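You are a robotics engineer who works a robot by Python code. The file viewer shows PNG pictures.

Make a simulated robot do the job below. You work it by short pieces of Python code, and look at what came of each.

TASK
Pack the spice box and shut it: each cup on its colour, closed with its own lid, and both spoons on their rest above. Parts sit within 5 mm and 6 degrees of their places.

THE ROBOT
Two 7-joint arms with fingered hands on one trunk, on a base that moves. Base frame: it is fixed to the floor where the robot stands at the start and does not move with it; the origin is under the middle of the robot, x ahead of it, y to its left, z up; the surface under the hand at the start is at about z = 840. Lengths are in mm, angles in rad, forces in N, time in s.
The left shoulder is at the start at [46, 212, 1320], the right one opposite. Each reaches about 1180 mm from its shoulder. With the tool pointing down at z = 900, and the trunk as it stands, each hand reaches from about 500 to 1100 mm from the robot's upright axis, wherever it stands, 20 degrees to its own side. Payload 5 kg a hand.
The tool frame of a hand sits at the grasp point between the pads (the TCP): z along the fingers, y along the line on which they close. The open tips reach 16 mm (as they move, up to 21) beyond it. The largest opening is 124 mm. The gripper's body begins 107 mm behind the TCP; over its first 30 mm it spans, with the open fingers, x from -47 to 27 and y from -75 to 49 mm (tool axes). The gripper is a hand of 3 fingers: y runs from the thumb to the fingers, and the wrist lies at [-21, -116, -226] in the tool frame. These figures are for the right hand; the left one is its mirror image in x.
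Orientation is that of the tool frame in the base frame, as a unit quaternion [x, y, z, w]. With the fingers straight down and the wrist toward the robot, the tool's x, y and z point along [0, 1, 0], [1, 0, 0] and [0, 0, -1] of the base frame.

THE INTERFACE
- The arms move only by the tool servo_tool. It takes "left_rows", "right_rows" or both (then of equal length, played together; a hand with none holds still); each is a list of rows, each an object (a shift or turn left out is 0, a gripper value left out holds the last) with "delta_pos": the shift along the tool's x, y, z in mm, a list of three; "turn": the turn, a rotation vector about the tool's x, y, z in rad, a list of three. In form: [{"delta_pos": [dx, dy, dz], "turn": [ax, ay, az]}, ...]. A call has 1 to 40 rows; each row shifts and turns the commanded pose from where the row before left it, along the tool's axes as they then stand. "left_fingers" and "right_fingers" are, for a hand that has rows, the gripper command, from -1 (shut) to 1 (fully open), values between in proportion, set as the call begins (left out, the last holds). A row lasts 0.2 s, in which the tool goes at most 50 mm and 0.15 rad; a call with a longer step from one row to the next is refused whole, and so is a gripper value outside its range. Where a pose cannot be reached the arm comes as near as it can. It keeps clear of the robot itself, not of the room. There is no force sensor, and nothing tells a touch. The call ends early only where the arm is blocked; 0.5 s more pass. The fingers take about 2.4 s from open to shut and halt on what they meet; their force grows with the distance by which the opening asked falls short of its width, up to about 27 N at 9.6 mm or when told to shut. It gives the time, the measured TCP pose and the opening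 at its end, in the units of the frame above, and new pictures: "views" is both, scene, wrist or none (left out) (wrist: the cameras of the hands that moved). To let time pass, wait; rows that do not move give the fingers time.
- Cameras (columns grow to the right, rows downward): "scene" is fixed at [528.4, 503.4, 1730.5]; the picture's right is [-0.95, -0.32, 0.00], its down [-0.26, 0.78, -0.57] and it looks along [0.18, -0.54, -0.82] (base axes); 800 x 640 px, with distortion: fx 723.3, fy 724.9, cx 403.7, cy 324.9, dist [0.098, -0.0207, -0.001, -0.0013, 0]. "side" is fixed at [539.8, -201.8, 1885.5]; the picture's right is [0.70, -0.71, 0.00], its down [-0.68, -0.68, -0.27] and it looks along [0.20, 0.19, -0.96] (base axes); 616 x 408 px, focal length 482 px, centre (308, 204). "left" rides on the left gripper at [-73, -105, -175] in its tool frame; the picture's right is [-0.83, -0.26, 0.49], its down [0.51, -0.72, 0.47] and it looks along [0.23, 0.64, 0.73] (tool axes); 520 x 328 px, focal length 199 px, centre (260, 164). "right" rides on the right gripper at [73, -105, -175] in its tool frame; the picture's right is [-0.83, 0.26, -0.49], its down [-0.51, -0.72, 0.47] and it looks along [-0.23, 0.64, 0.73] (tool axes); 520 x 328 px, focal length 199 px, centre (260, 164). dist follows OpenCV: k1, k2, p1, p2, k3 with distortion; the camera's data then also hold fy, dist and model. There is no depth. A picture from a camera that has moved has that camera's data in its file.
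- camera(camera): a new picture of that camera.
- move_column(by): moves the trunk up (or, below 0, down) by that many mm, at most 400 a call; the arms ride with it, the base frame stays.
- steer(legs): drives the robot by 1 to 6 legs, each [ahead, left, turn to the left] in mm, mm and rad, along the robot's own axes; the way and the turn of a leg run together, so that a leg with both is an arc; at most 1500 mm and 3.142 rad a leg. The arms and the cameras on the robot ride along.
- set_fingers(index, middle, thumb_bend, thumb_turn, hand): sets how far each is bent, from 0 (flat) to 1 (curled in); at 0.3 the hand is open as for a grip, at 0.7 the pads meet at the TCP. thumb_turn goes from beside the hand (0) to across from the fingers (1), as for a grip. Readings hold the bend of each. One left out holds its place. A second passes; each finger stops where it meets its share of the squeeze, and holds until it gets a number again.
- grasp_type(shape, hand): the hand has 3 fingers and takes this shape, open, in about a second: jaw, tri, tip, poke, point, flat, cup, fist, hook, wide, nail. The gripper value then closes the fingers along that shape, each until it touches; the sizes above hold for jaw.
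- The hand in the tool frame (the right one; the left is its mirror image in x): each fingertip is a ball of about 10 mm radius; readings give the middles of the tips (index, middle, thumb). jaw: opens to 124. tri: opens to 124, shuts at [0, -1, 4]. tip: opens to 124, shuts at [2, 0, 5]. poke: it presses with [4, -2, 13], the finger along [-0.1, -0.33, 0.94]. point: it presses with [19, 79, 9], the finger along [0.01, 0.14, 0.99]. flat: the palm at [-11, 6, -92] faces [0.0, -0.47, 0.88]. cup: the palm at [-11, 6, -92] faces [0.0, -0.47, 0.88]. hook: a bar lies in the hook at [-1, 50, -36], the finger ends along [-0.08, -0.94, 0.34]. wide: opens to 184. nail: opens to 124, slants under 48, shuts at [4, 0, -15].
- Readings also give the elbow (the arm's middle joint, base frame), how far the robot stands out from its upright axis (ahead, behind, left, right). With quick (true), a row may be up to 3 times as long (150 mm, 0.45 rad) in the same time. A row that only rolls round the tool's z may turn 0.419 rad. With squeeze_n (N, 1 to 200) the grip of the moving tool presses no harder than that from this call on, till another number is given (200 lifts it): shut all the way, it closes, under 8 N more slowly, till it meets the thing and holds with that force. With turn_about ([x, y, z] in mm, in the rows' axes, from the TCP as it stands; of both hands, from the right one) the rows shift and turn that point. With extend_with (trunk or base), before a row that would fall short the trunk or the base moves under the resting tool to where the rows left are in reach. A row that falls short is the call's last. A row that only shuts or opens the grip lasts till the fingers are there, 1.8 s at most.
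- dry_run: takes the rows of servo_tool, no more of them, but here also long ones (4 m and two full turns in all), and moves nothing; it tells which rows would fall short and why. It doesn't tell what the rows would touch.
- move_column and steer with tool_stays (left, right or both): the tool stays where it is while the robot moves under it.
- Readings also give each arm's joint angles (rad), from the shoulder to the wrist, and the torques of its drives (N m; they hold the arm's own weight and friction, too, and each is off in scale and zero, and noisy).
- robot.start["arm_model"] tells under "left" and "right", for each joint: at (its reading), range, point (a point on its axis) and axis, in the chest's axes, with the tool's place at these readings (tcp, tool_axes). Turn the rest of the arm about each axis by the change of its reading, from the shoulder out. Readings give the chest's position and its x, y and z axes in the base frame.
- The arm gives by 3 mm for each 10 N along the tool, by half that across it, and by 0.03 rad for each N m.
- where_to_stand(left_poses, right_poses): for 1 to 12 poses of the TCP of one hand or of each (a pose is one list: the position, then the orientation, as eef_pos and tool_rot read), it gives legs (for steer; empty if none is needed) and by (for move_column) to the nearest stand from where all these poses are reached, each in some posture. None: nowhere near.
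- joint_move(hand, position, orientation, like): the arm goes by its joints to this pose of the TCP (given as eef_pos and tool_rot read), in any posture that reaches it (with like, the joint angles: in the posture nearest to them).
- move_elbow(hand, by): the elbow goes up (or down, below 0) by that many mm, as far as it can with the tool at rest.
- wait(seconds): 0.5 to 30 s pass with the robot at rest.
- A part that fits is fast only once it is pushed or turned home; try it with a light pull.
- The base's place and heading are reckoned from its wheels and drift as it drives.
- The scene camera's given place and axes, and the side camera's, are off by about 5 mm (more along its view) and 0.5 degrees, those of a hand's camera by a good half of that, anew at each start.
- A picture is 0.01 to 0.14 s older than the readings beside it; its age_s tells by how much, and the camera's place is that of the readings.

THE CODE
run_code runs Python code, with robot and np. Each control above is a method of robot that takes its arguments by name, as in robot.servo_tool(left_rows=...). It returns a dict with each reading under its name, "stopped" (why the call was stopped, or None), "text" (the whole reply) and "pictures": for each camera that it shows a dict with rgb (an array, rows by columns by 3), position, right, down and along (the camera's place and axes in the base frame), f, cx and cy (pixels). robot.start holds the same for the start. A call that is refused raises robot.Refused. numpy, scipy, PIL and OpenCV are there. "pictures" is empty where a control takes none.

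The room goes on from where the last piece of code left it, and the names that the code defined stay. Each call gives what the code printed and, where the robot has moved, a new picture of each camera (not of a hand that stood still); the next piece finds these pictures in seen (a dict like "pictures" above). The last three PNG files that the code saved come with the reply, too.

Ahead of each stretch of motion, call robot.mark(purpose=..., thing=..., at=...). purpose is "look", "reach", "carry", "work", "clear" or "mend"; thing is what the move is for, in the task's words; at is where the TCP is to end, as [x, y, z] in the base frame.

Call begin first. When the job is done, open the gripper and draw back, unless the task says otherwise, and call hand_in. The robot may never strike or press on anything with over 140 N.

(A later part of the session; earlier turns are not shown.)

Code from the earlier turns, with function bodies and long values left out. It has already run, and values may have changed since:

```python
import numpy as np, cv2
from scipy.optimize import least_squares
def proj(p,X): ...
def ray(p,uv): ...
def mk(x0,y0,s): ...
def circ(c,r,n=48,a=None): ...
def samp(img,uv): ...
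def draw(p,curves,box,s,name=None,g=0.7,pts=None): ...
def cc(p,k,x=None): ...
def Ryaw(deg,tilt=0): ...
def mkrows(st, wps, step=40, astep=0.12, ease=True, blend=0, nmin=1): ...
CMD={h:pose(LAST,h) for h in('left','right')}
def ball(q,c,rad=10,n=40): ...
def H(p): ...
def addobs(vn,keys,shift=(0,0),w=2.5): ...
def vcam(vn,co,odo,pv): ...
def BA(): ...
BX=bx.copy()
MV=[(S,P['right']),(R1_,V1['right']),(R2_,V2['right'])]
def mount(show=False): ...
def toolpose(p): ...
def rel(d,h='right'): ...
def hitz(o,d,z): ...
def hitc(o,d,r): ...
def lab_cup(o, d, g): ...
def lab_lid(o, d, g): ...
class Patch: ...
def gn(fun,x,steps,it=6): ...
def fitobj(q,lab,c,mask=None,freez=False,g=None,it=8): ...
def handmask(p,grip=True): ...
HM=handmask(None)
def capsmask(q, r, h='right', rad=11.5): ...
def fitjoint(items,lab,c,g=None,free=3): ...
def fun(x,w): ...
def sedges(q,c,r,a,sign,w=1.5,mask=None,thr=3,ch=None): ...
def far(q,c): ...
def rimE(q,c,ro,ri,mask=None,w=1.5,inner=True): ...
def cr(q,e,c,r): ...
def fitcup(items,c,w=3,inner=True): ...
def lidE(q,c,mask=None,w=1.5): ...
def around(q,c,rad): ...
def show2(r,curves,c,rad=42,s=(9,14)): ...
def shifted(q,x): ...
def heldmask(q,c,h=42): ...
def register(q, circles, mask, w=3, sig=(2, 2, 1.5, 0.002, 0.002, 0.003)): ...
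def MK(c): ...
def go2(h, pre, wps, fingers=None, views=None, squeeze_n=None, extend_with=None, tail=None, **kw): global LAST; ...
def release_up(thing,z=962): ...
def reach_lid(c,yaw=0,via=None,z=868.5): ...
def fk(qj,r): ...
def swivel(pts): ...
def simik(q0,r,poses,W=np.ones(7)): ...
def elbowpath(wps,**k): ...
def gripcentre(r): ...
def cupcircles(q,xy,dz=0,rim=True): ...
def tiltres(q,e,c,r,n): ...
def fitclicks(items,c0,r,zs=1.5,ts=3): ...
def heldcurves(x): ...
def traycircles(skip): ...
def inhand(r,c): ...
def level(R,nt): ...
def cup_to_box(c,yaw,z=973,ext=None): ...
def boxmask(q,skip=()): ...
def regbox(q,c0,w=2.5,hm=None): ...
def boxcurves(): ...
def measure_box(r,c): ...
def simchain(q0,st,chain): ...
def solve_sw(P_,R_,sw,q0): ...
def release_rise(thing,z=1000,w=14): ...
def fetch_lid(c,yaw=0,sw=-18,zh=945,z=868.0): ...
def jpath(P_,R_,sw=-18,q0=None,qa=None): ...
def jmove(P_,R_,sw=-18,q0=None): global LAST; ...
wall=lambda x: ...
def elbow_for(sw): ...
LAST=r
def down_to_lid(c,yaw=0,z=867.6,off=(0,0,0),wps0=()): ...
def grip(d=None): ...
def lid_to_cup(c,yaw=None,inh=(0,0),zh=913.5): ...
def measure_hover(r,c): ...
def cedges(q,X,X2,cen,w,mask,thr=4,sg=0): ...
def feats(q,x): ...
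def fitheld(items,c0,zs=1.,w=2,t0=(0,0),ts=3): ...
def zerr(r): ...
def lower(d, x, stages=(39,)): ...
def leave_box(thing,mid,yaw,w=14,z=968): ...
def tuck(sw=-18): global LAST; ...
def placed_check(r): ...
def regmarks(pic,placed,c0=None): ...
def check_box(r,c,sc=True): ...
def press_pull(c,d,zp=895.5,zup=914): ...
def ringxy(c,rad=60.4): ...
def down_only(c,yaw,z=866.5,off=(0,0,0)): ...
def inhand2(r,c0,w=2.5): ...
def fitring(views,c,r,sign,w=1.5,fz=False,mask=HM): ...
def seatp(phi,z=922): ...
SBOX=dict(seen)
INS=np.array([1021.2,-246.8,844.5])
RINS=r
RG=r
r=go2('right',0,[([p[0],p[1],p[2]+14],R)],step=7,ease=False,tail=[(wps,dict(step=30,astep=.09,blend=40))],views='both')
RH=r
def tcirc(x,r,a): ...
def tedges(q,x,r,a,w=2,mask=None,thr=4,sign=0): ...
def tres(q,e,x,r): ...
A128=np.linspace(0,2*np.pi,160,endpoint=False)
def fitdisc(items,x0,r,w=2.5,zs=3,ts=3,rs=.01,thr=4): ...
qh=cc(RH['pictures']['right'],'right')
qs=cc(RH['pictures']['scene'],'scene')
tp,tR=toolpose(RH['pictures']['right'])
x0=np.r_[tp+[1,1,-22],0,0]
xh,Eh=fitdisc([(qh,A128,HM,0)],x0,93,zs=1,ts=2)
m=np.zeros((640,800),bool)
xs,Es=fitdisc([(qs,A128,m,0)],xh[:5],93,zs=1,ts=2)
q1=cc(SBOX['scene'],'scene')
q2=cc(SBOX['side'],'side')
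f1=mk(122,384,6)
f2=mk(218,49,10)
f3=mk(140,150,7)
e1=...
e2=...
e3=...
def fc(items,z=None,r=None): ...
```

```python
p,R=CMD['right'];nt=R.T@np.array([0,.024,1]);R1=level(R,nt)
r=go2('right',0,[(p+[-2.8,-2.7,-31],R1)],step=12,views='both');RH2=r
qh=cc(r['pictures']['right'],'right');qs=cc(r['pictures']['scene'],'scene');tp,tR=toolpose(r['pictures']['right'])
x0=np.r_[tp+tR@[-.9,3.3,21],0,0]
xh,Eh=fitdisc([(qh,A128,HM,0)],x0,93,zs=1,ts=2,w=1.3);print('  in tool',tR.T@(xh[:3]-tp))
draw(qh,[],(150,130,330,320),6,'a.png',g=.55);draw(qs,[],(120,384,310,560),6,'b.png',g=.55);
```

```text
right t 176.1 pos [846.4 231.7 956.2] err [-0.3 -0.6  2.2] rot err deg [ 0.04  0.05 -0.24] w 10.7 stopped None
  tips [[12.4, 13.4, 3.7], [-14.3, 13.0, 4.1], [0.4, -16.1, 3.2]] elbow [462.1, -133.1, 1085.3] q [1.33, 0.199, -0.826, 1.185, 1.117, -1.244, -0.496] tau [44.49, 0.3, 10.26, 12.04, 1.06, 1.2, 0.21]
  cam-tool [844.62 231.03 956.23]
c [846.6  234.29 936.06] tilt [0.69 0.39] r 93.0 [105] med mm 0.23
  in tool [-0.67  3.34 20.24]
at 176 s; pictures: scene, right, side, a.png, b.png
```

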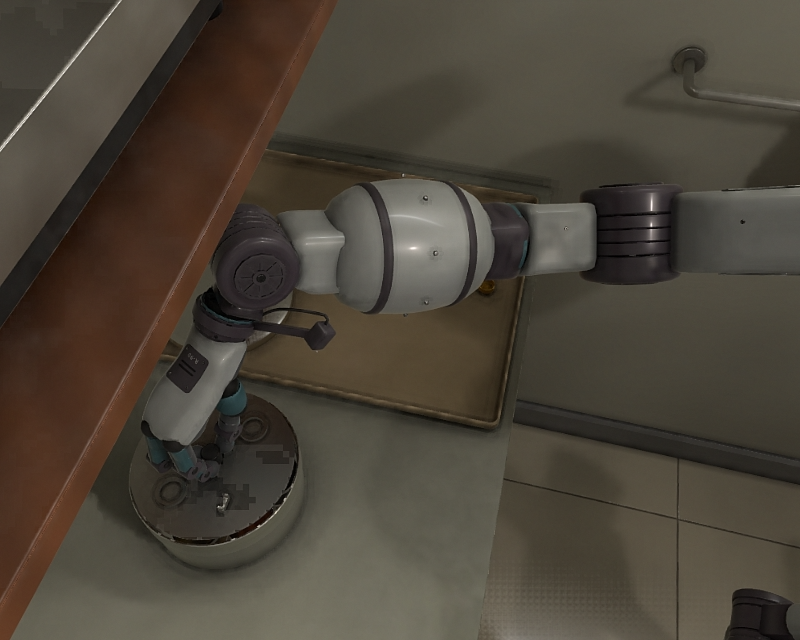

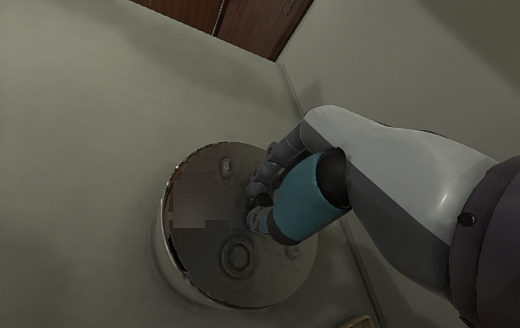

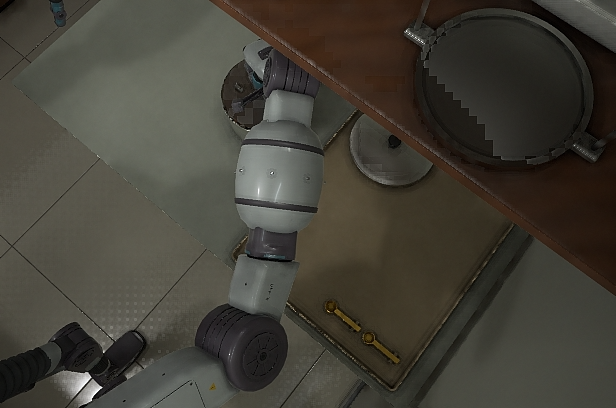

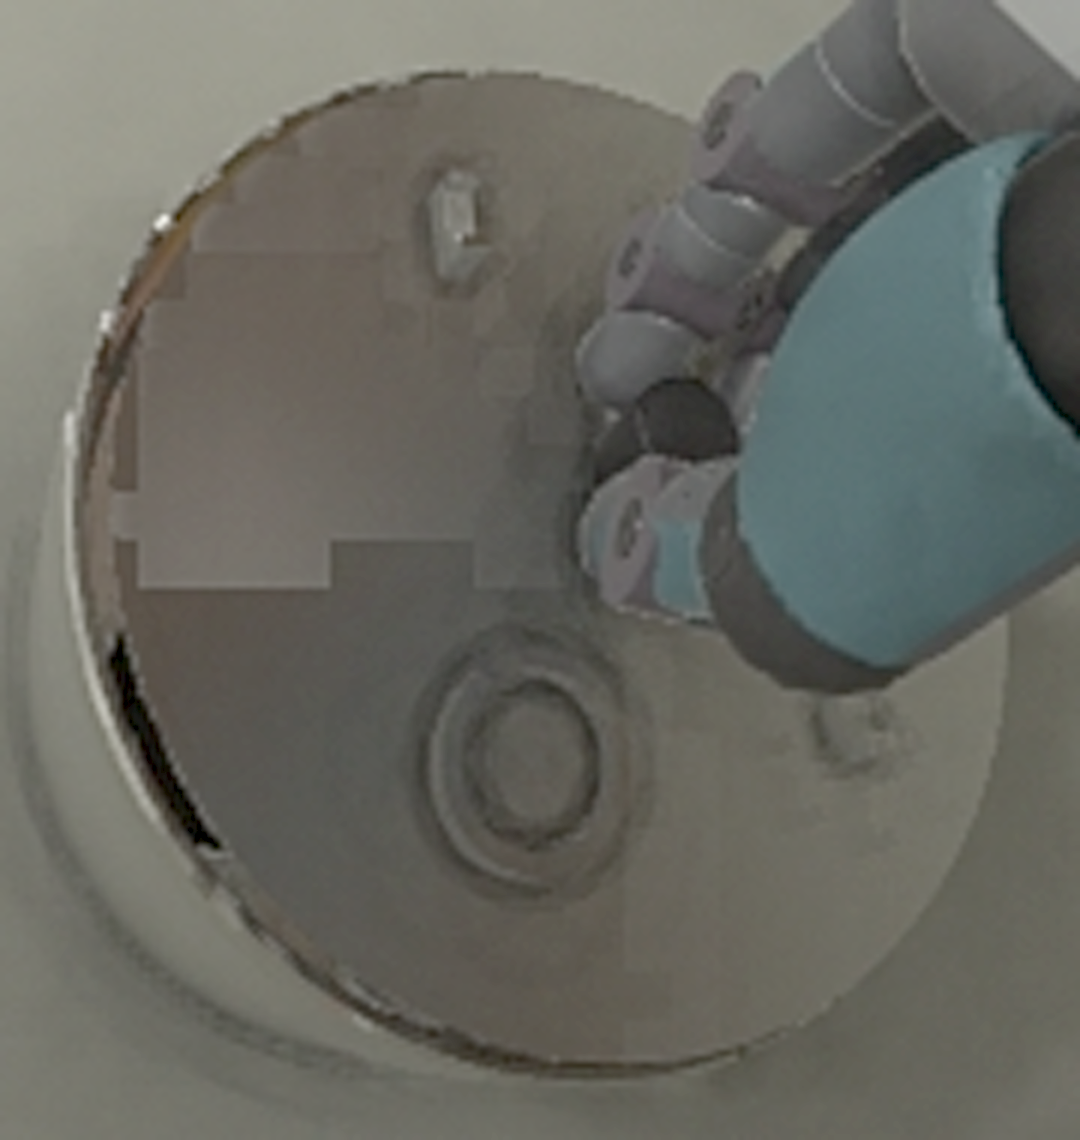

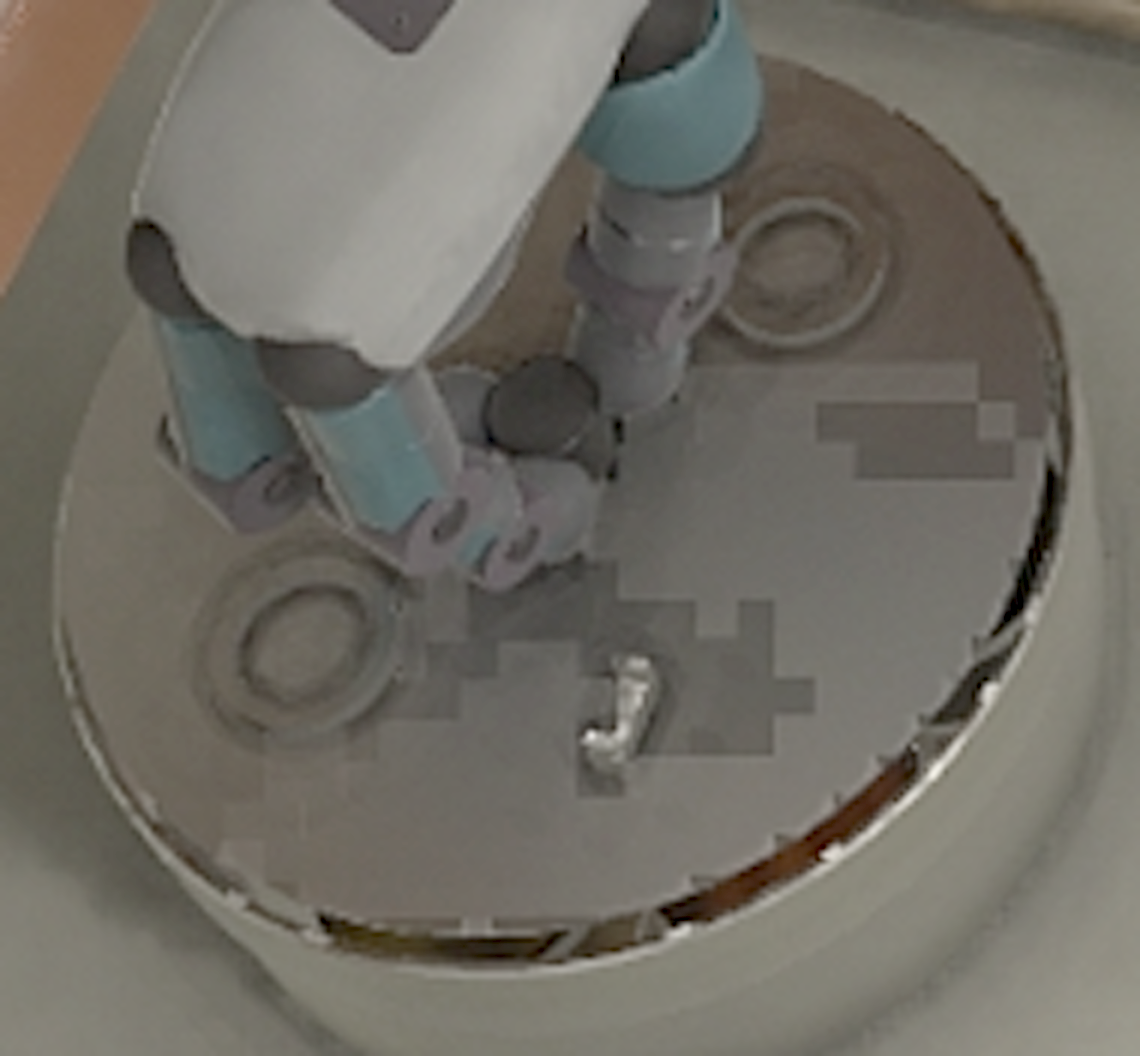

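```python
f3=mk(150,130,6);f1=mk(120,384,6)
e3=np.array([f3(*p) for p in [(440,72),(340,97),(270,130),(200,188),(163,222),(105,322),(72,420),(70,500),(75,590),(97,700),(140,795),(210,895),(300,985),(400,1040),(500,1070),(600,1079),(690,1070)]])
fc([(qh,e3)],z=930);fc([(qh,e3)],r=95.6);print('disc by rigid grip',x0)
ed=np.array([f1(*p) for p in [(330,915),(450,922),(560,920),(690,890),(800,838),(900,758),(970,665),(1020,565),(1045,460),(790,60),(880,102),(130,330),(80,450)]])
fc([(qs,ed)],z=935.5);fc([(qs,ed)],r=93.2)
```

```text
[844.55 234.97 930.  ] 95.64 rms 0.34
[844.5  234.93 930.11] 95.6 rms 0.34
disc by rigid grip [846.79 234.18 935.3    0.     0.  ]
[849.44 231.47 935.5 ] 92.68 rms 0.69
[851.22 229.98 931.1 ] 93.2 rms 0.7
at 176 s; pictures: none, as the robot has not moved
```

```python
p,R=CMD['right']
r=go2('right',0,[(p+[-1.5,1.0,-1.5],R),(p+[-1.5,1.0,-13],R)],step=3.5,ease=False,views='both');RH3=r
qh=cc(r['pictures']['right'],'right');qs=cc(r['pictures']['scene'],'scene');tp,tR=toolpose(r['pictures']['right'])
draw(qh,[tcirc(np.r_[tp+tR@[-.9,3.3,21],0,0],93.2,A128)],(150,130,330,320),5,'a.png',g=.55);draw(qs,[],(120,384,310,560),5,'b.png',g=.55);
```

```text
right t 177.3 pos [844.6 233.  941.3] err [-0.6 -0.3  0.3] rot err deg [ 0.02 -0.06 -0.13] w 10.7 stopped None
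  tips [[12.4, 13.4, 3.7], [-14.3, 13.0, 4.1], [0.4, -16.1, 3.2]] elbow [459.0, -133.4, 1079.8] q [1.316, 0.195, -0.829, 1.18, 1.112, -1.23, -0.503] tau [44.22, -0.43, 9.71, 13.18, 1.0, 1.23, 0.11]
  cam-tool [843.19 231.28 941.56]
at 177 s; pictures: scene, right, side, a.png, b.png
```

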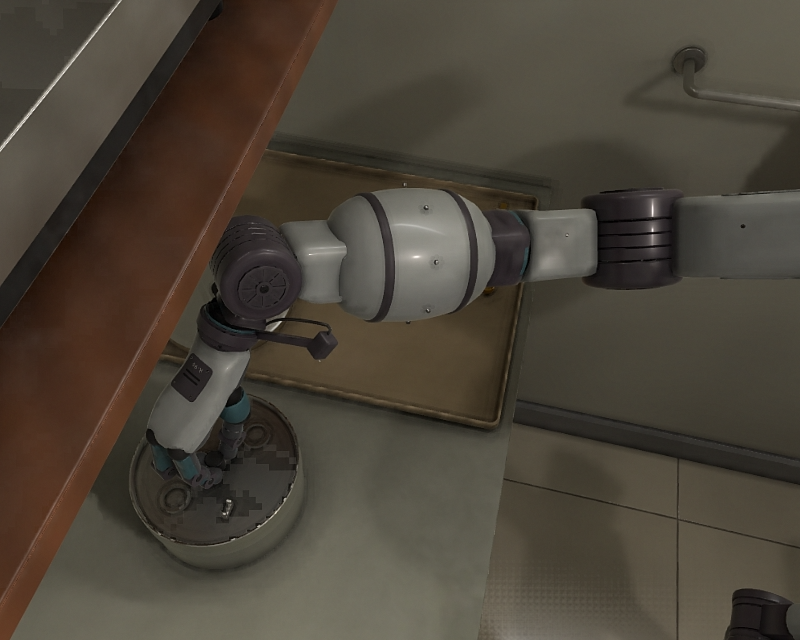

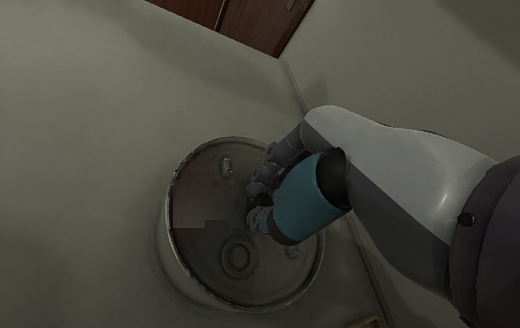

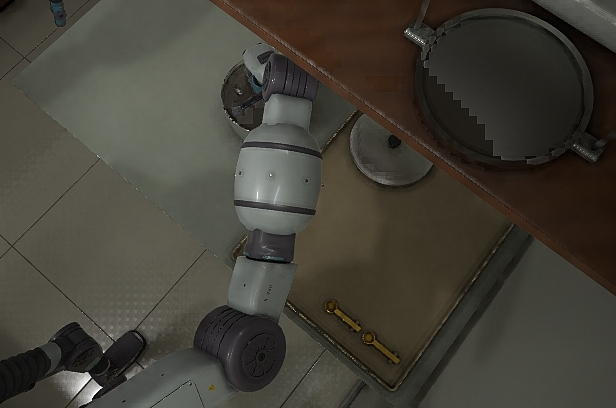

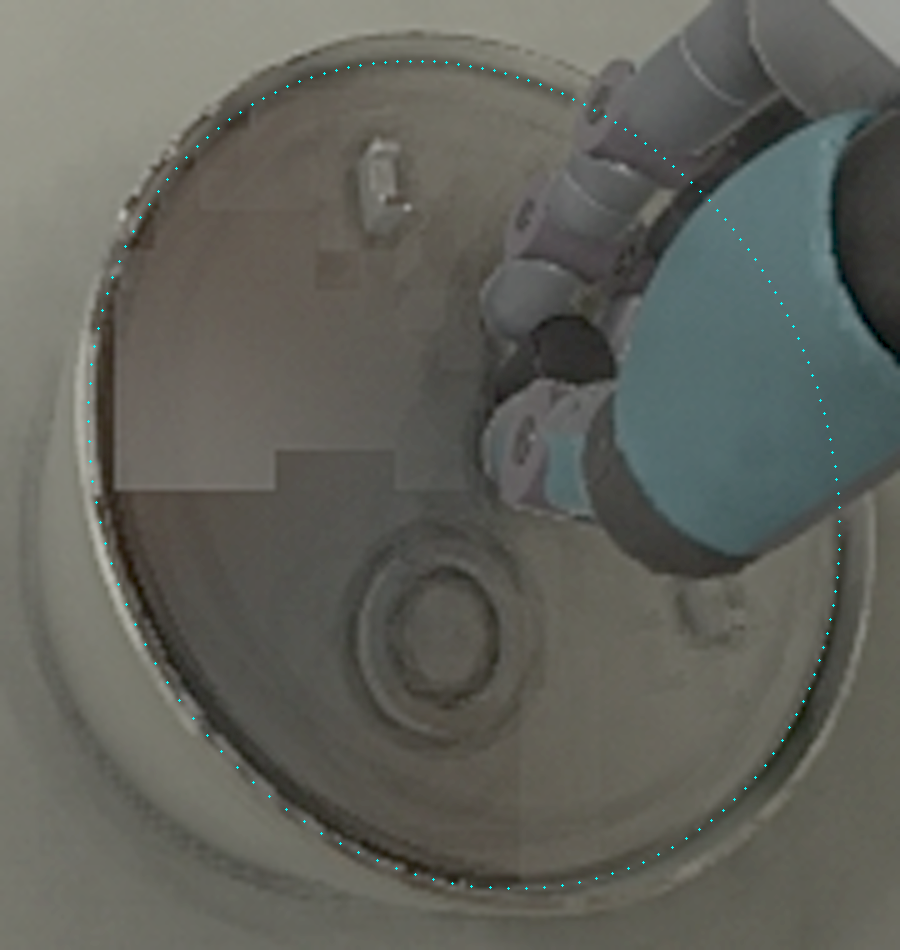

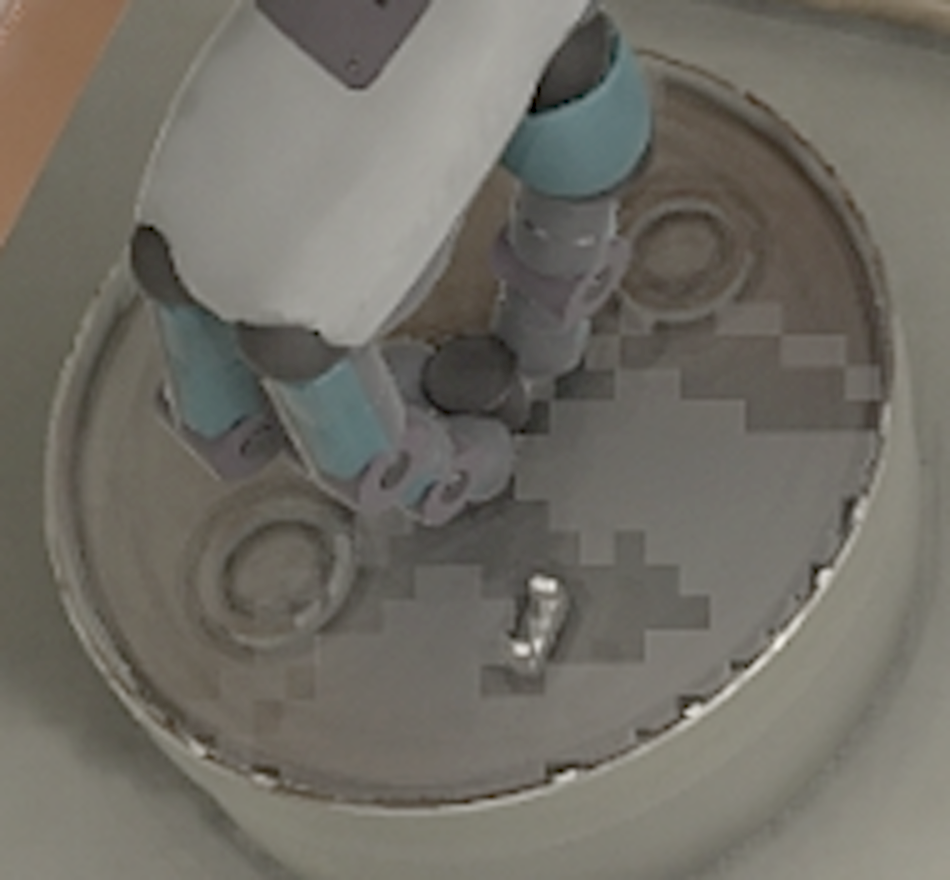

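```python
p,R=CMD['right']
r=go2('right',0,[(p+[0,0,-17.5],R)],step=5,views='both');RH4=r
qh=cc(r['pictures']['right'],'right');qs=cc(r['pictures']['scene'],'scene');tp,tR=toolpose(r['pictures']['right'])
draw(qh,[tcirc(np.r_[tp+tR@[-.9,3.3,21],0,0],93.2,A128)],(150,120,340,320),5,'a.png',g=.55);draw(qs,[],(120,384,310,560),5,'b.png',g=.55);
```

```text
right t 178.6 pos [843.9 234.  924.9] err [-1.3  0.7  1.4] rot err deg [ 0.02 -0.06 -0.13] w 11.3 stopped None
  tips [[12.4, 13.4, 3.7], [-14.3, 13.0, 4.1], [-1.1, -15.6, 3.0]] elbow [453.1, -131.7, 1074.4] q [1.299, 0.192, -0.831, 1.168, 1.105, -1.211, -0.518] tau [43.93, 0.36, 8.8, 14.3, 1.21, 1.19, 0.12]
  cam-tool [842.82 234.87 924.83]
at 179 s; pictures: scene, right, side, a.png, b.png
```

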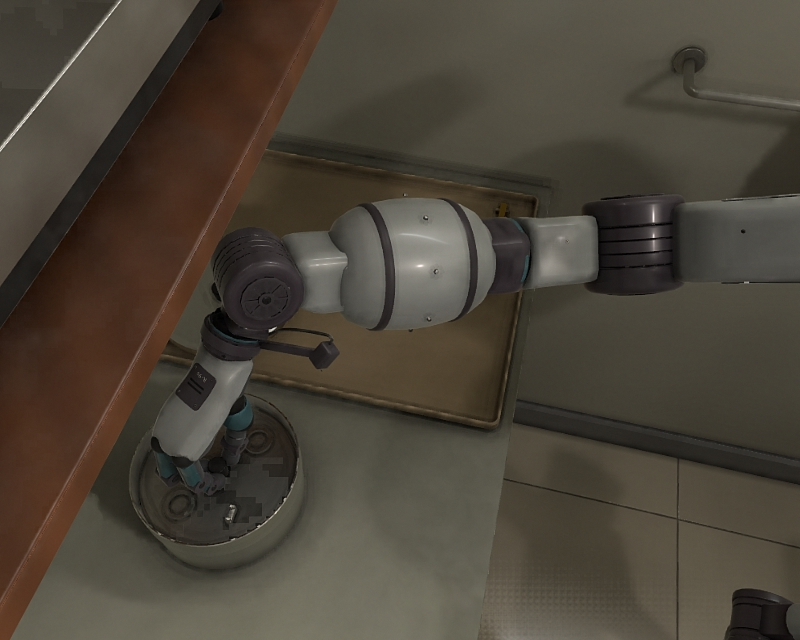

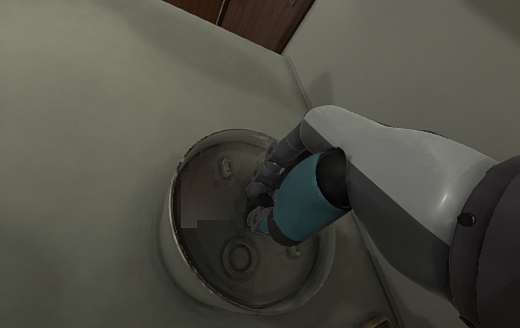

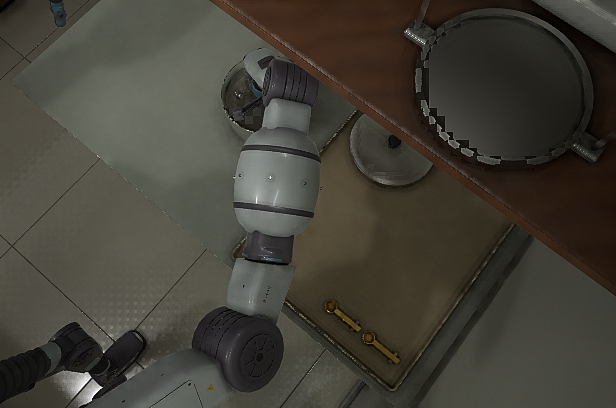

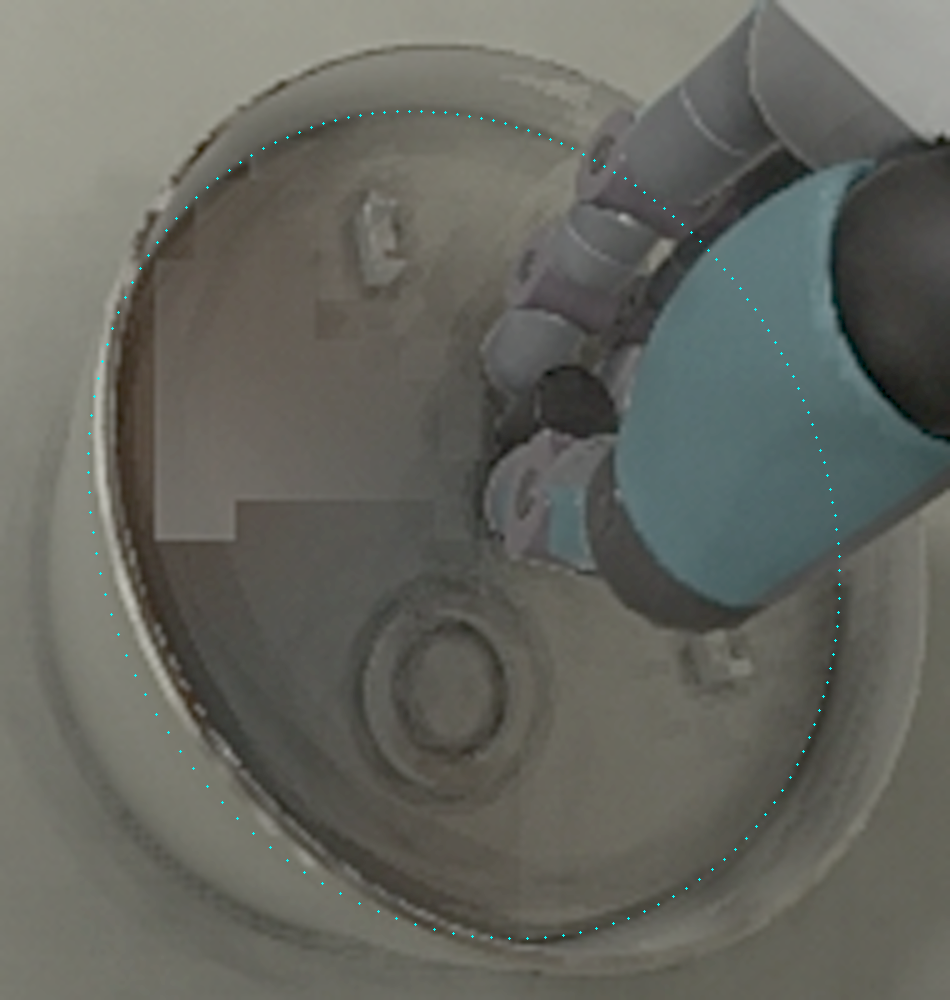

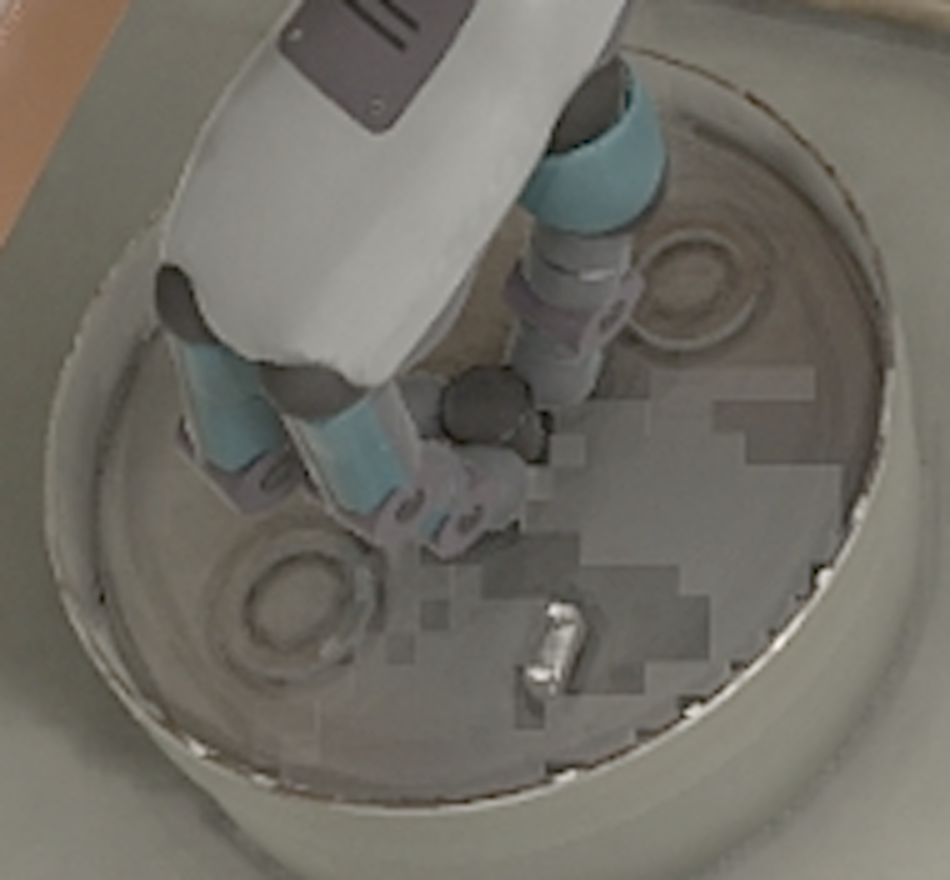

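```python
qs=cc(seen['scene'],'scene');qd=cc(seen['side'],'side')
def onwall(q,uv,off=0):
    n=np.array([-.105,1,0]);n/=np.linalg.norm(n);p0=np.array([529,-442,0])+n*off;d=ray(q,uv);return q['position']+d*((p0-q['position'])@n)/(d@n)
M_=onwall(qs,(688,60));print('mount',M_)
for off in(40,50,60,70): print(off,onwall(qs,(691,93),off),onwall(qs,(798,104),off))
draw(qs,[],(480,0,800,260),4,'a.png',g=.55);draw(cc(SBOX['side'],'side'),[],(280,280,480,408),6,'b.png',g=.55)
print(len(MV),[tuple(np.round(m[0]['right_eef_pos'])) for m in MV if m[0]['right_eef_pos'][1]<-250])
```

```text
mount [ 440.75 -451.27 1104.3 ]
40 [ 424.89 -412.71 1083.33] [ 291.85 -426.68 1086.24]
50 [ 426.05 -402.53 1090.49] [ 294.5  -416.35 1093.37]
60 [ 427.22 -392.36 1097.65] [ 297.15 -406.01 1100.5 ]
70 [ 428.39 -382.18 1104.81] [ 299.8  -395.68 1107.63]
64 [(np.float64(864.0), np.float64(-298.0), np.float64(913.0)), (np.float64(863.0), np.float64(-300.0), np.float64(902.0)), (np.float64(862.0), np.float64(-299.0), np.float64(914.0)), (np.float64(798.0), np.float64(-326.0), np.float64(913.0)), (np.float64(799.0), np.float64(-324.0), np.float64(903.0)), (np.float64(798.0), np.float64(-323.0), np.float64(915.0)), (np.float64(713.0), np.float64(-315.0), np.float64(868.0))]
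at 179 s; pictures: a.png, b.png
```

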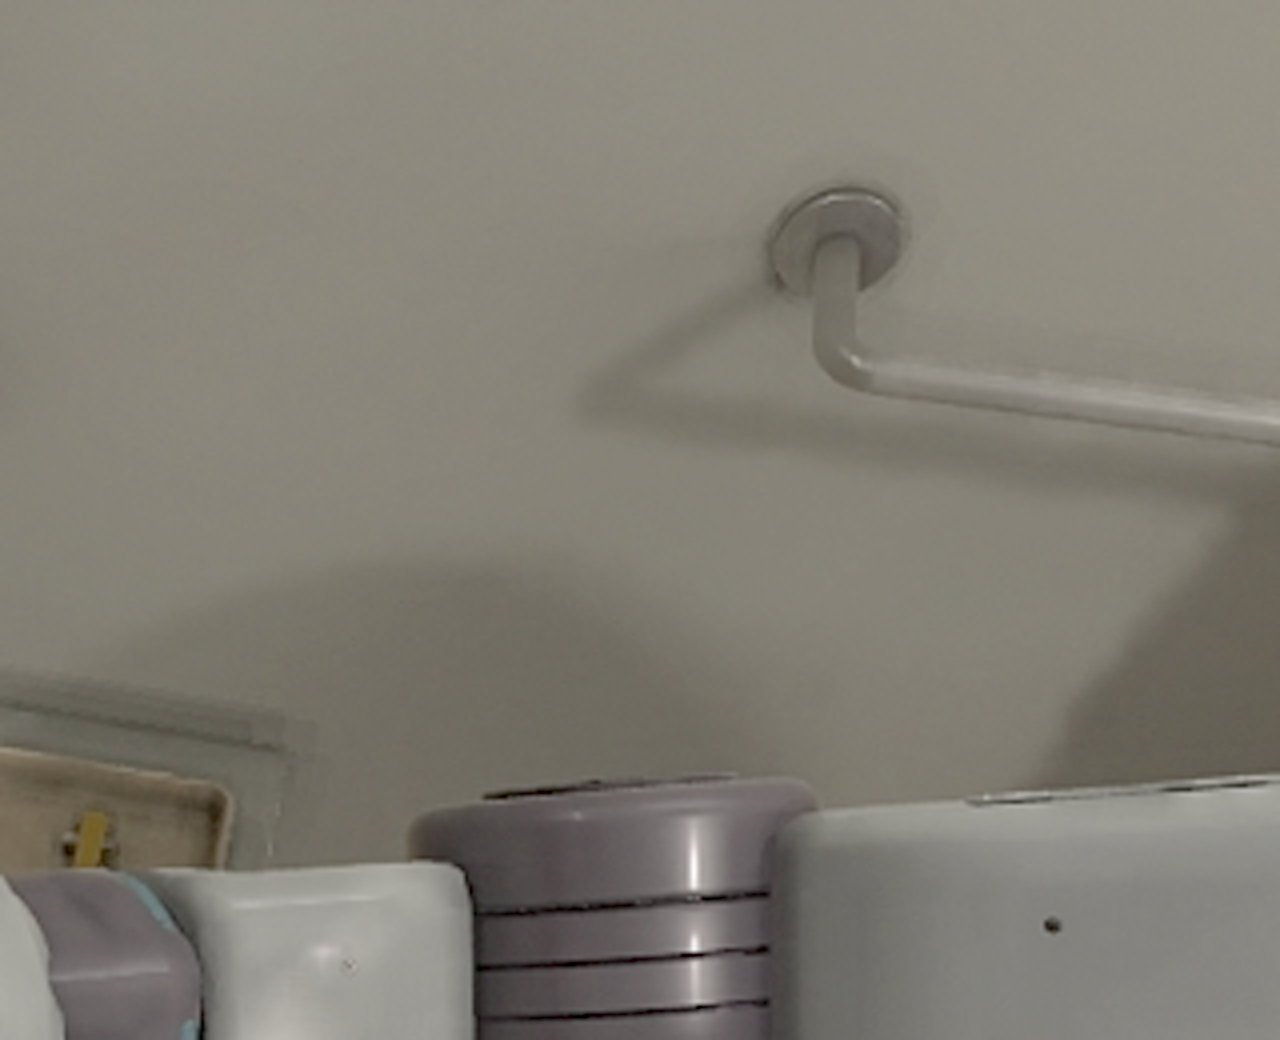

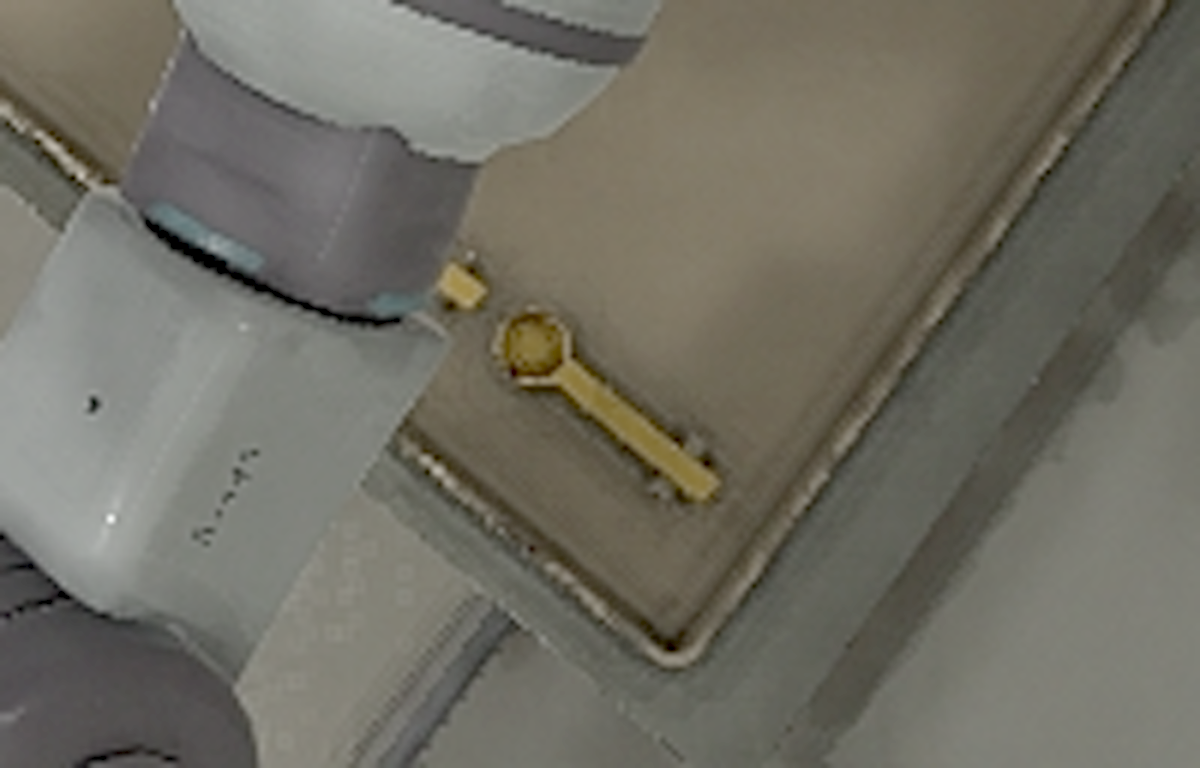

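```python
def cyl(c,ax,r,h0,h1,n=24):
    ax=ax/np.linalg.norm(ax);u=np.cross(ax,[.3,.2,.9]);u/=np.linalg.norm(u);v=np.cross(ax,u);a=np.linspace(0,2*np.pi,n,endpoint=False)
    return np.vstack([c+ax*h+r*(np.cos(a)[:,None]*u+np.sin(a)[:,None]*v) for h in np.linspace(h0,h1,max(2,int(abs(h1-h0)/30)+1))])
def armpts(qj,r=None):
    p,R,pts,axs=fk(qj,r or LAST);s,e,w=pts[1],pts[3],pts[5];f=(e-w)/np.linalg.norm(e-w)
    return dict(wrist=cyl(w,axs[5],44,-46,46),neck=cyl(w,f,48,45,110),bulge=np.vstack([cyl(w,f,55,130,130),cyl(w,f,65,165,230),cyl(w,f,52,270,270)]),fore=cyl(w,f,48,290,np.linalg.norm(e-w)-50),elbow=cyl(e,axs[3],52,-52,52),upper=cyl(e,s-e,58,50,330),hand=cyl(w,p-w,48,40,130))
A_=armpts(LAST['right_joint angles'])
draw(qs,list(A_.values()),(130,150,800,480),2,'a.png',g=.6);draw(qd,list(A_.values()),(160,40,340,408),3,'b.png',g=.6)
RAIL=np.vstack([np.linspace([440,-451,1104],[430,-385,1103],8),np.linspace([430,-385,1103],[0,-430,1103],60)])
def clear(qj,r=None):
    A_=armpts(qj,r);o={}
    for k,P in A_.items():
        o[k]=(round(float(np.min(np.linalg.norm(P[:,None]-RAIL[None],axis=2))-9)),round(float(np.min(P[:,1]+442-(P[:,0]-529)*.105))))
    return o
for nm,P_ in(('s1',[629.4,-226,864]),('s2',[639,-324,864]),('s2up',[639,-324,895]),('s2up2',[660,-290,930])):
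    for sw in(-25,-18,-10,0):
        qq=solve_sw(np.array(P_),Ryaw(5.6),sw,np.array([.3,.3,-.3,2.1,.5,-1.6,.2]));print(nm,sw,qq,fk(qq,LAST)[2][3],clear(qq))
```

```text
s1 -25 [ 0.42  0.42  0.15  2.    0.49 -1.47 -0.04] [ 121.   -262.37  889.46] {'wrist': (82, 137), 'neck': (79, 141), 'bulge': (86, 134), 'fore': (149, 161), 'elbow': (183, 152), 'upper': (165, 191), 'hand': (131, 140)}
s1 -18 [ 0.44  0.32  0.21  2.    0.44 -1.51 -0.14] [ 130.7  -221.34  874.52] {'wrist': (82, 133), 'neck': (86, 145), 'bulge': (100, 150), 'fore': (176, 188), 'elbow': (218, 193), 'upper': (195, 225), 'hand': (131, 140)}
s1 -10 [ 0.46  0.21  0.29  2.    0.38 -1.56 -0.25] [ 144.98 -173.56  863.25] {'wrist': (84, 129), 'neck': (92, 151), 'bulge': (116, 168), 'fore': (206, 220), 'elbow': (257, 239), 'upper': (226, 265), 'hand': (131, 140)}
s1 0 [ 0.51  0.08  0.38  2.    0.29 -1.61 -0.39] [ 167.23 -113.91  858.17] {'wrist': (85, 125), 'neck': (98, 159), 'bulge': (135, 188), 'fore': (241, 260), 'elbow': (302, 295), 'upper': (260, 315), 'hand': (131, 140)}
s2 -25 [ 0.44  0.46  0.29  1.86  0.6  -1.45 -0.2 ] [ 130.04 -286.61  903.23] {'wrist': (40, 31), 'neck': (10, 50), 'bulge': (28, 64), 'fore': (112, 112), 'elbow': (156, 125), 'upper': (143, 170), 'hand': (95, 41)}
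s2 -18 [ 0.48  0.37  0.35  1.86  0.54 -1.5  -0.29] [ 145.55 -249.94  888.88] {'wrist': (37, 29), 'neck': (19, 55), 'bulge': (41, 77), 'fore': (136, 136), 'elbow': (187, 160), 'upper': (172, 200), 'hand': (95, 41)}
s2 -10 [ 0.52  0.27  0.43  1.86  0.47 -1.56 -0.39] [ 166.21 -207.57  878.05] {'wrist': (35, 26), 'neck': (26, 61), 'bulge': (53, 91), 'fore': (160, 165), 'elbow': (221, 200), 'upper': (200, 234), 'hand': (95, 41)}
s2 0 [ 0.58  0.15  0.53  1.86  0.37 -1.62 -0.52] [ 195.87 -155.16  873.17] {'wrist': (34, 24), 'neck': (31, 69), 'bulge': (70, 108), 'fore': (190, 199), 'elbow': (261, 249), 'upper': (233, 276), 'hand': (95, 41)}
s2up -25 [ 0.47  0.48  0.29  1.89  0.62 -1.5  -0.18] [ 140.66 -295.43  910.39] {'wrist': (39, 32), 'neck': (2, 49), 'bulge': (9, 60), 'fore': (97, 105), 'elbow': (144, 114), 'upper': (134, 162), 'hand': (77, 41)}
s2up -18 [ 0.5   0.39  0.35  1.89  0.56 -1.56 -0.26] [ 156.98 -258.62  895.57] {'wrist': (37, 29), 'neck': (5, 54), 'bulge': (22, 73), 'fore': (121, 129), 'elbow': (176, 150), 'upper': (162, 192), 'hand': (77, 41)}
s2up -10 [ 0.55  0.29  0.43  1.89  0.48 -1.62 -0.37] [ 178.38 -215.96  884.39] {'wrist': (34, 27), 'neck': (11, 60), 'bulge': (36, 87), 'fore': (146, 158), 'elbow': (210, 190), 'upper': (192, 226), 'hand': (77, 41)}
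s2up 0 [ 0.61  0.17  0.52  1.89  0.37 -1.68 -0.5 ] [ 208.65 -162.96  879.36] {'wrist': (31, 24), 'neck': (23, 67), 'bulge': (54, 105), 'fore': (176, 193), 'elbow': (250, 240), 'upper': (226, 268), 'hand': (77, 41)}
s2up2 -25 [ 0.55  0.5   0.21  1.92  0.6  -1.56 -0.09] [ 172.17 -297.87  920.41] {'wrist': (77, 67), 'neck': (19, 76), 'bulge': (10, 77), 'fore': (86, 112), 'elbow': (133, 109), 'upper': (126, 157), 'hand': (99, 73)}
s2up2 -18 [ 0.57  0.4   0.28  1.92  0.53 -1.61 -0.18] [ 186.76 -259.98  905.15] {'wrist': (74, 64), 'neck': (27, 81), 'bulge': (23, 91), 'fore': (112, 136), 'elbow': (166, 146), 'upper': (156, 188), 'hand': (99, 73)}
s2up2 -10 [ 0.61  0.3   0.35  1.92  0.45 -1.67 -0.29] [ 205.86 -215.74  893.64] {'wrist': (72, 61), 'neck': (39, 87), 'bulge': (38, 107), 'fore': (140, 165), 'elbow': (201, 188), 'upper': (188, 223), 'hand': (99, 73)}
s2up2 0 [ 0.66  0.17  0.45  1.92  0.34 -1.73 -0.42] [ 232.85 -160.25  888.46] {'wrist': (70, 57), 'neck': (54, 94), 'bulge': (58, 125), 'fore': (173, 202), 'elbow': (243, 240), 'upper': (225, 268), 'hand': (99, 73)}
at 179 s; pictures: a.png, b.png
```

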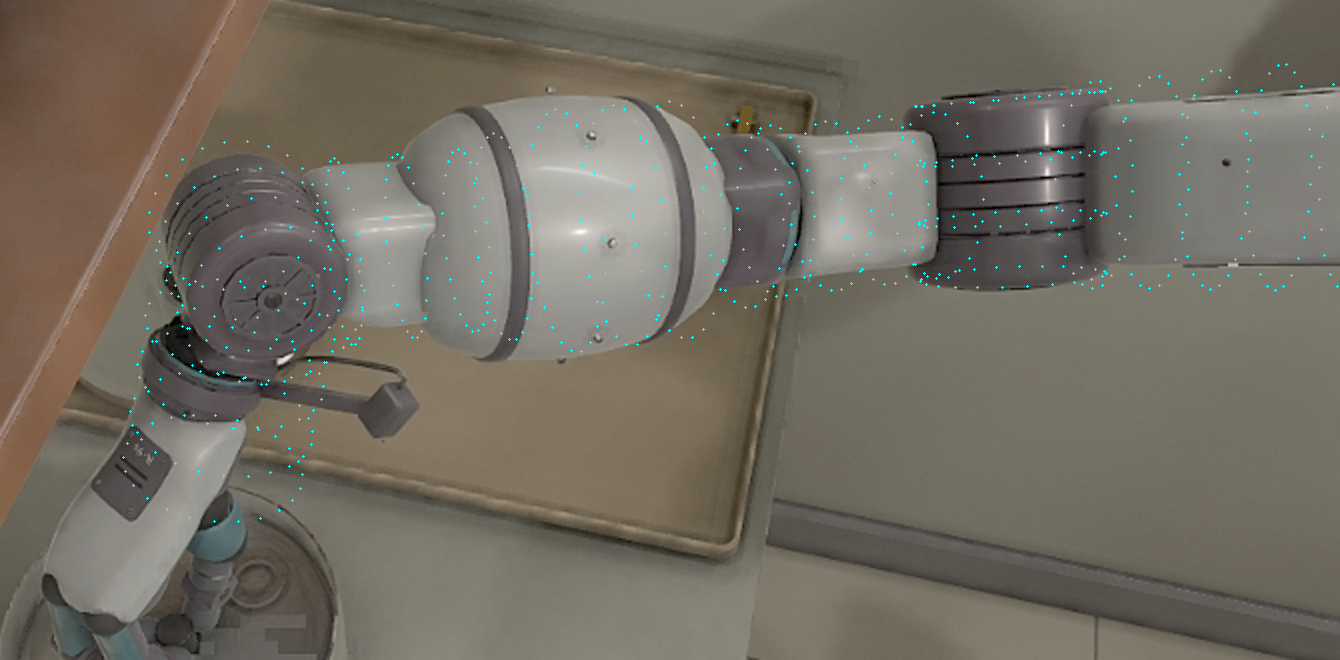

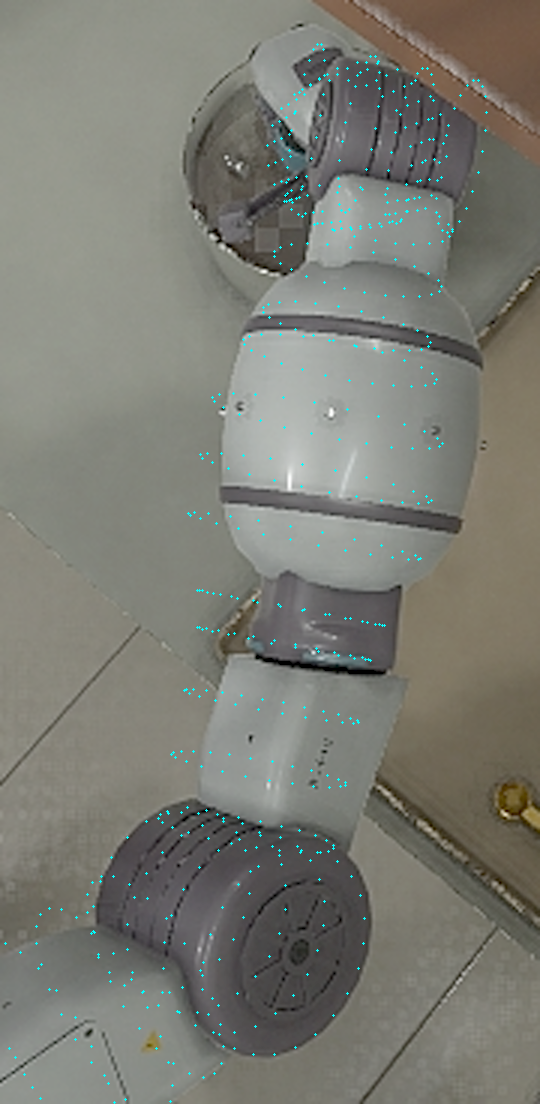

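```python
def armpts(qj,r=None):
    p,R,pts,axs=fk(qj,r or LAST);s,e,w=pts[1],pts[3],pts[5];f=axs[4]*np.sign(axs[4]@(e-w))
    return dict(wrist=cyl(w,axs[5],44,-46,46),neck=cyl(w,f,46,45,90),bulge=np.vstack([cyl(w,f,50,95,95),cyl(w,f,64,125,125),cyl(w,f,69,160,190),cyl(w,f,64,220,220),cyl(w,f,48,255,255)]),fore=cyl(w,f,46,280,400),elbow=cyl(e,axs[3],52,-52,52),upper=cyl(e,s-e,58,50,330),hand=cyl(w,p-w,48,40,130))
A_=armpts(LAST['right_joint angles'])
draw(qs,list(A_.values()),(130,150,800,480),2,'a.png',g=.6);draw(qd,list(A_.values()),(160,40,340,408),3,'b.png',g=.6)
def simclear(q0,st,chain,**k):
    for name,wps in chain:
        _,o=mkrows(st,wps,**k);s=simik(q0,LAST,o);C=[clear(qq) for qq,_ in s];q0=s[-1][0];st=o[-1]
        ra=min((v[0],k_) for c in C for k_,v in c.items());wa=min((v[1],k_) for c in C for k_,v in c.items())
        print(' ',name,'rail',ra,'wall',wa,'swivel',round(swivel(s[-1][1])),'q',q0,'elbow',s[-1][1][3].round())
    return q0,st
p,R=CMD['right'];MID=[740,-40,960]
q1_,st1=simclear(LAST['right_joint angles'],CMD['right'],[('out',[([p[0],p[1],975],R),(MID,Ryaw(15))])])
for sw in(None,-18,-5):
    qq=q1_ if sw is None else solve_sw(st1[0],st1[1],sw,q1_);print(sw,qq)
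    simclear(qq,st1,[('s1',[([640,-210,900],Ryaw(5.6)),([629,-226,864],Ryaw(5.6))]),('A',[([640,-200,920],Ryaw(5.6)),([780,40,980],Ryaw(50)),(seatp(98,975),Ryaw(98)),(seatp(98),Ryaw(98))]),
      ('mid',[(seatp(98,975),Ryaw(98)),(MID,Ryaw(15))]),('s2',[([665,-280,905],Ryaw(5.6)),([639,-324,884],Ryaw(5.6)),([639,-324,864],Ryaw(5.6))])])
```

```text
out rail (13, 'elbow') wall (39, 'elbow') swivel -52 q [ 1.    0.69 -0.64  1.87  0.69 -1.37  0.46] elbow [ 307. -352. 1040.]
None [ 1.    0.69 -0.64  1.87  0.69 -1.37  0.46]
  s1 rail (-7, 'elbow') wall (-62, 'elbow') swivel -72 q [ 0.54  1.07 -0.44  2.    0.72 -1.05  0.57] elbow [ 130. -476. 1089.]
  A rail (-6, 'fore') wall (-62, 'elbow') swivel -48 q [ 1.45  0.12 -0.87  0.78  1.43 -1.45 -1.27] elbow [ 488.  -97. 1136.]
  mid rail (-5, 'elbow') wall (27, 'elbow') swivel -56 q [ 1.04  0.73 -0.71  1.87  0.72 -1.34  0.5 ] elbow [ 311. -365. 1057.]
  s2 rail (-7, 'bulge') wall (-92, 'elbow') swivel -84 q [ 0.56  1.24 -0.49  1.86  0.92 -0.84  0.46] elbow [ 116. -510. 1159.]
-18 [ 0.8   0.26 -0.16  1.87  0.38 -1.63  0.03]
  s1 rail (71, 'bulge') wall (123, 'bulge') swivel -25 q [ 0.42  0.42  0.15  2.    0.5  -1.47 -0.04] elbow [ 121. -263.  890.]
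  A rail (71, 'bulge') wall (127, 'bulge') swivel -24 q [ 1.36  0.01 -0.48  0.78  1.05 -1.6  -1.32] elbow [ 474.  -52. 1104.]
  mid rail (173, 'bulge') wall (192, 'elbow') swivel -22 q [ 0.81  0.32 -0.21  1.87  0.43 -1.61  0.09] elbow [ 290. -208.  932.]
  s2 rail (-4, 'bulge') wall (35, 'bulge') swivel -33 q [ 0.41  0.56  0.22  1.86  0.66 -1.38 -0.11] elbow [ 116. -325.  924.]
-5 [ 0.78  0.09 -0.02  1.87  0.24 -1.69 -0.15]
  s1 rail (83, 'wrist') wall (129, 'wrist') swivel -10 q [ 0.46  0.21  0.29  2.    0.38 -1.56 -0.24] elbow [ 144. -176.  864.]
  A rail (91, 'wrist') wall (137, 'wrist') swivel -14 q [ 1.34 -0.05 -0.32  0.78  0.89 -1.65 -1.36] elbow [ 469.  -29. 1096.]
  mid rail (211, 'bulge') wall (268, 'bulge') swivel -9 q [ 0.78  0.14 -0.06  1.87  0.28 -1.68 -0.1 ] elbow [ 288. -128.  911.]
  s2 rail (20, 'bulge') wall (28, 'wrist') swivel -17 q [ 0.48  0.36  0.37  1.86  0.53 -1.51 -0.31] elbow [ 149. -243.  887.]
at 179 s; pictures: a.png, b.png
```

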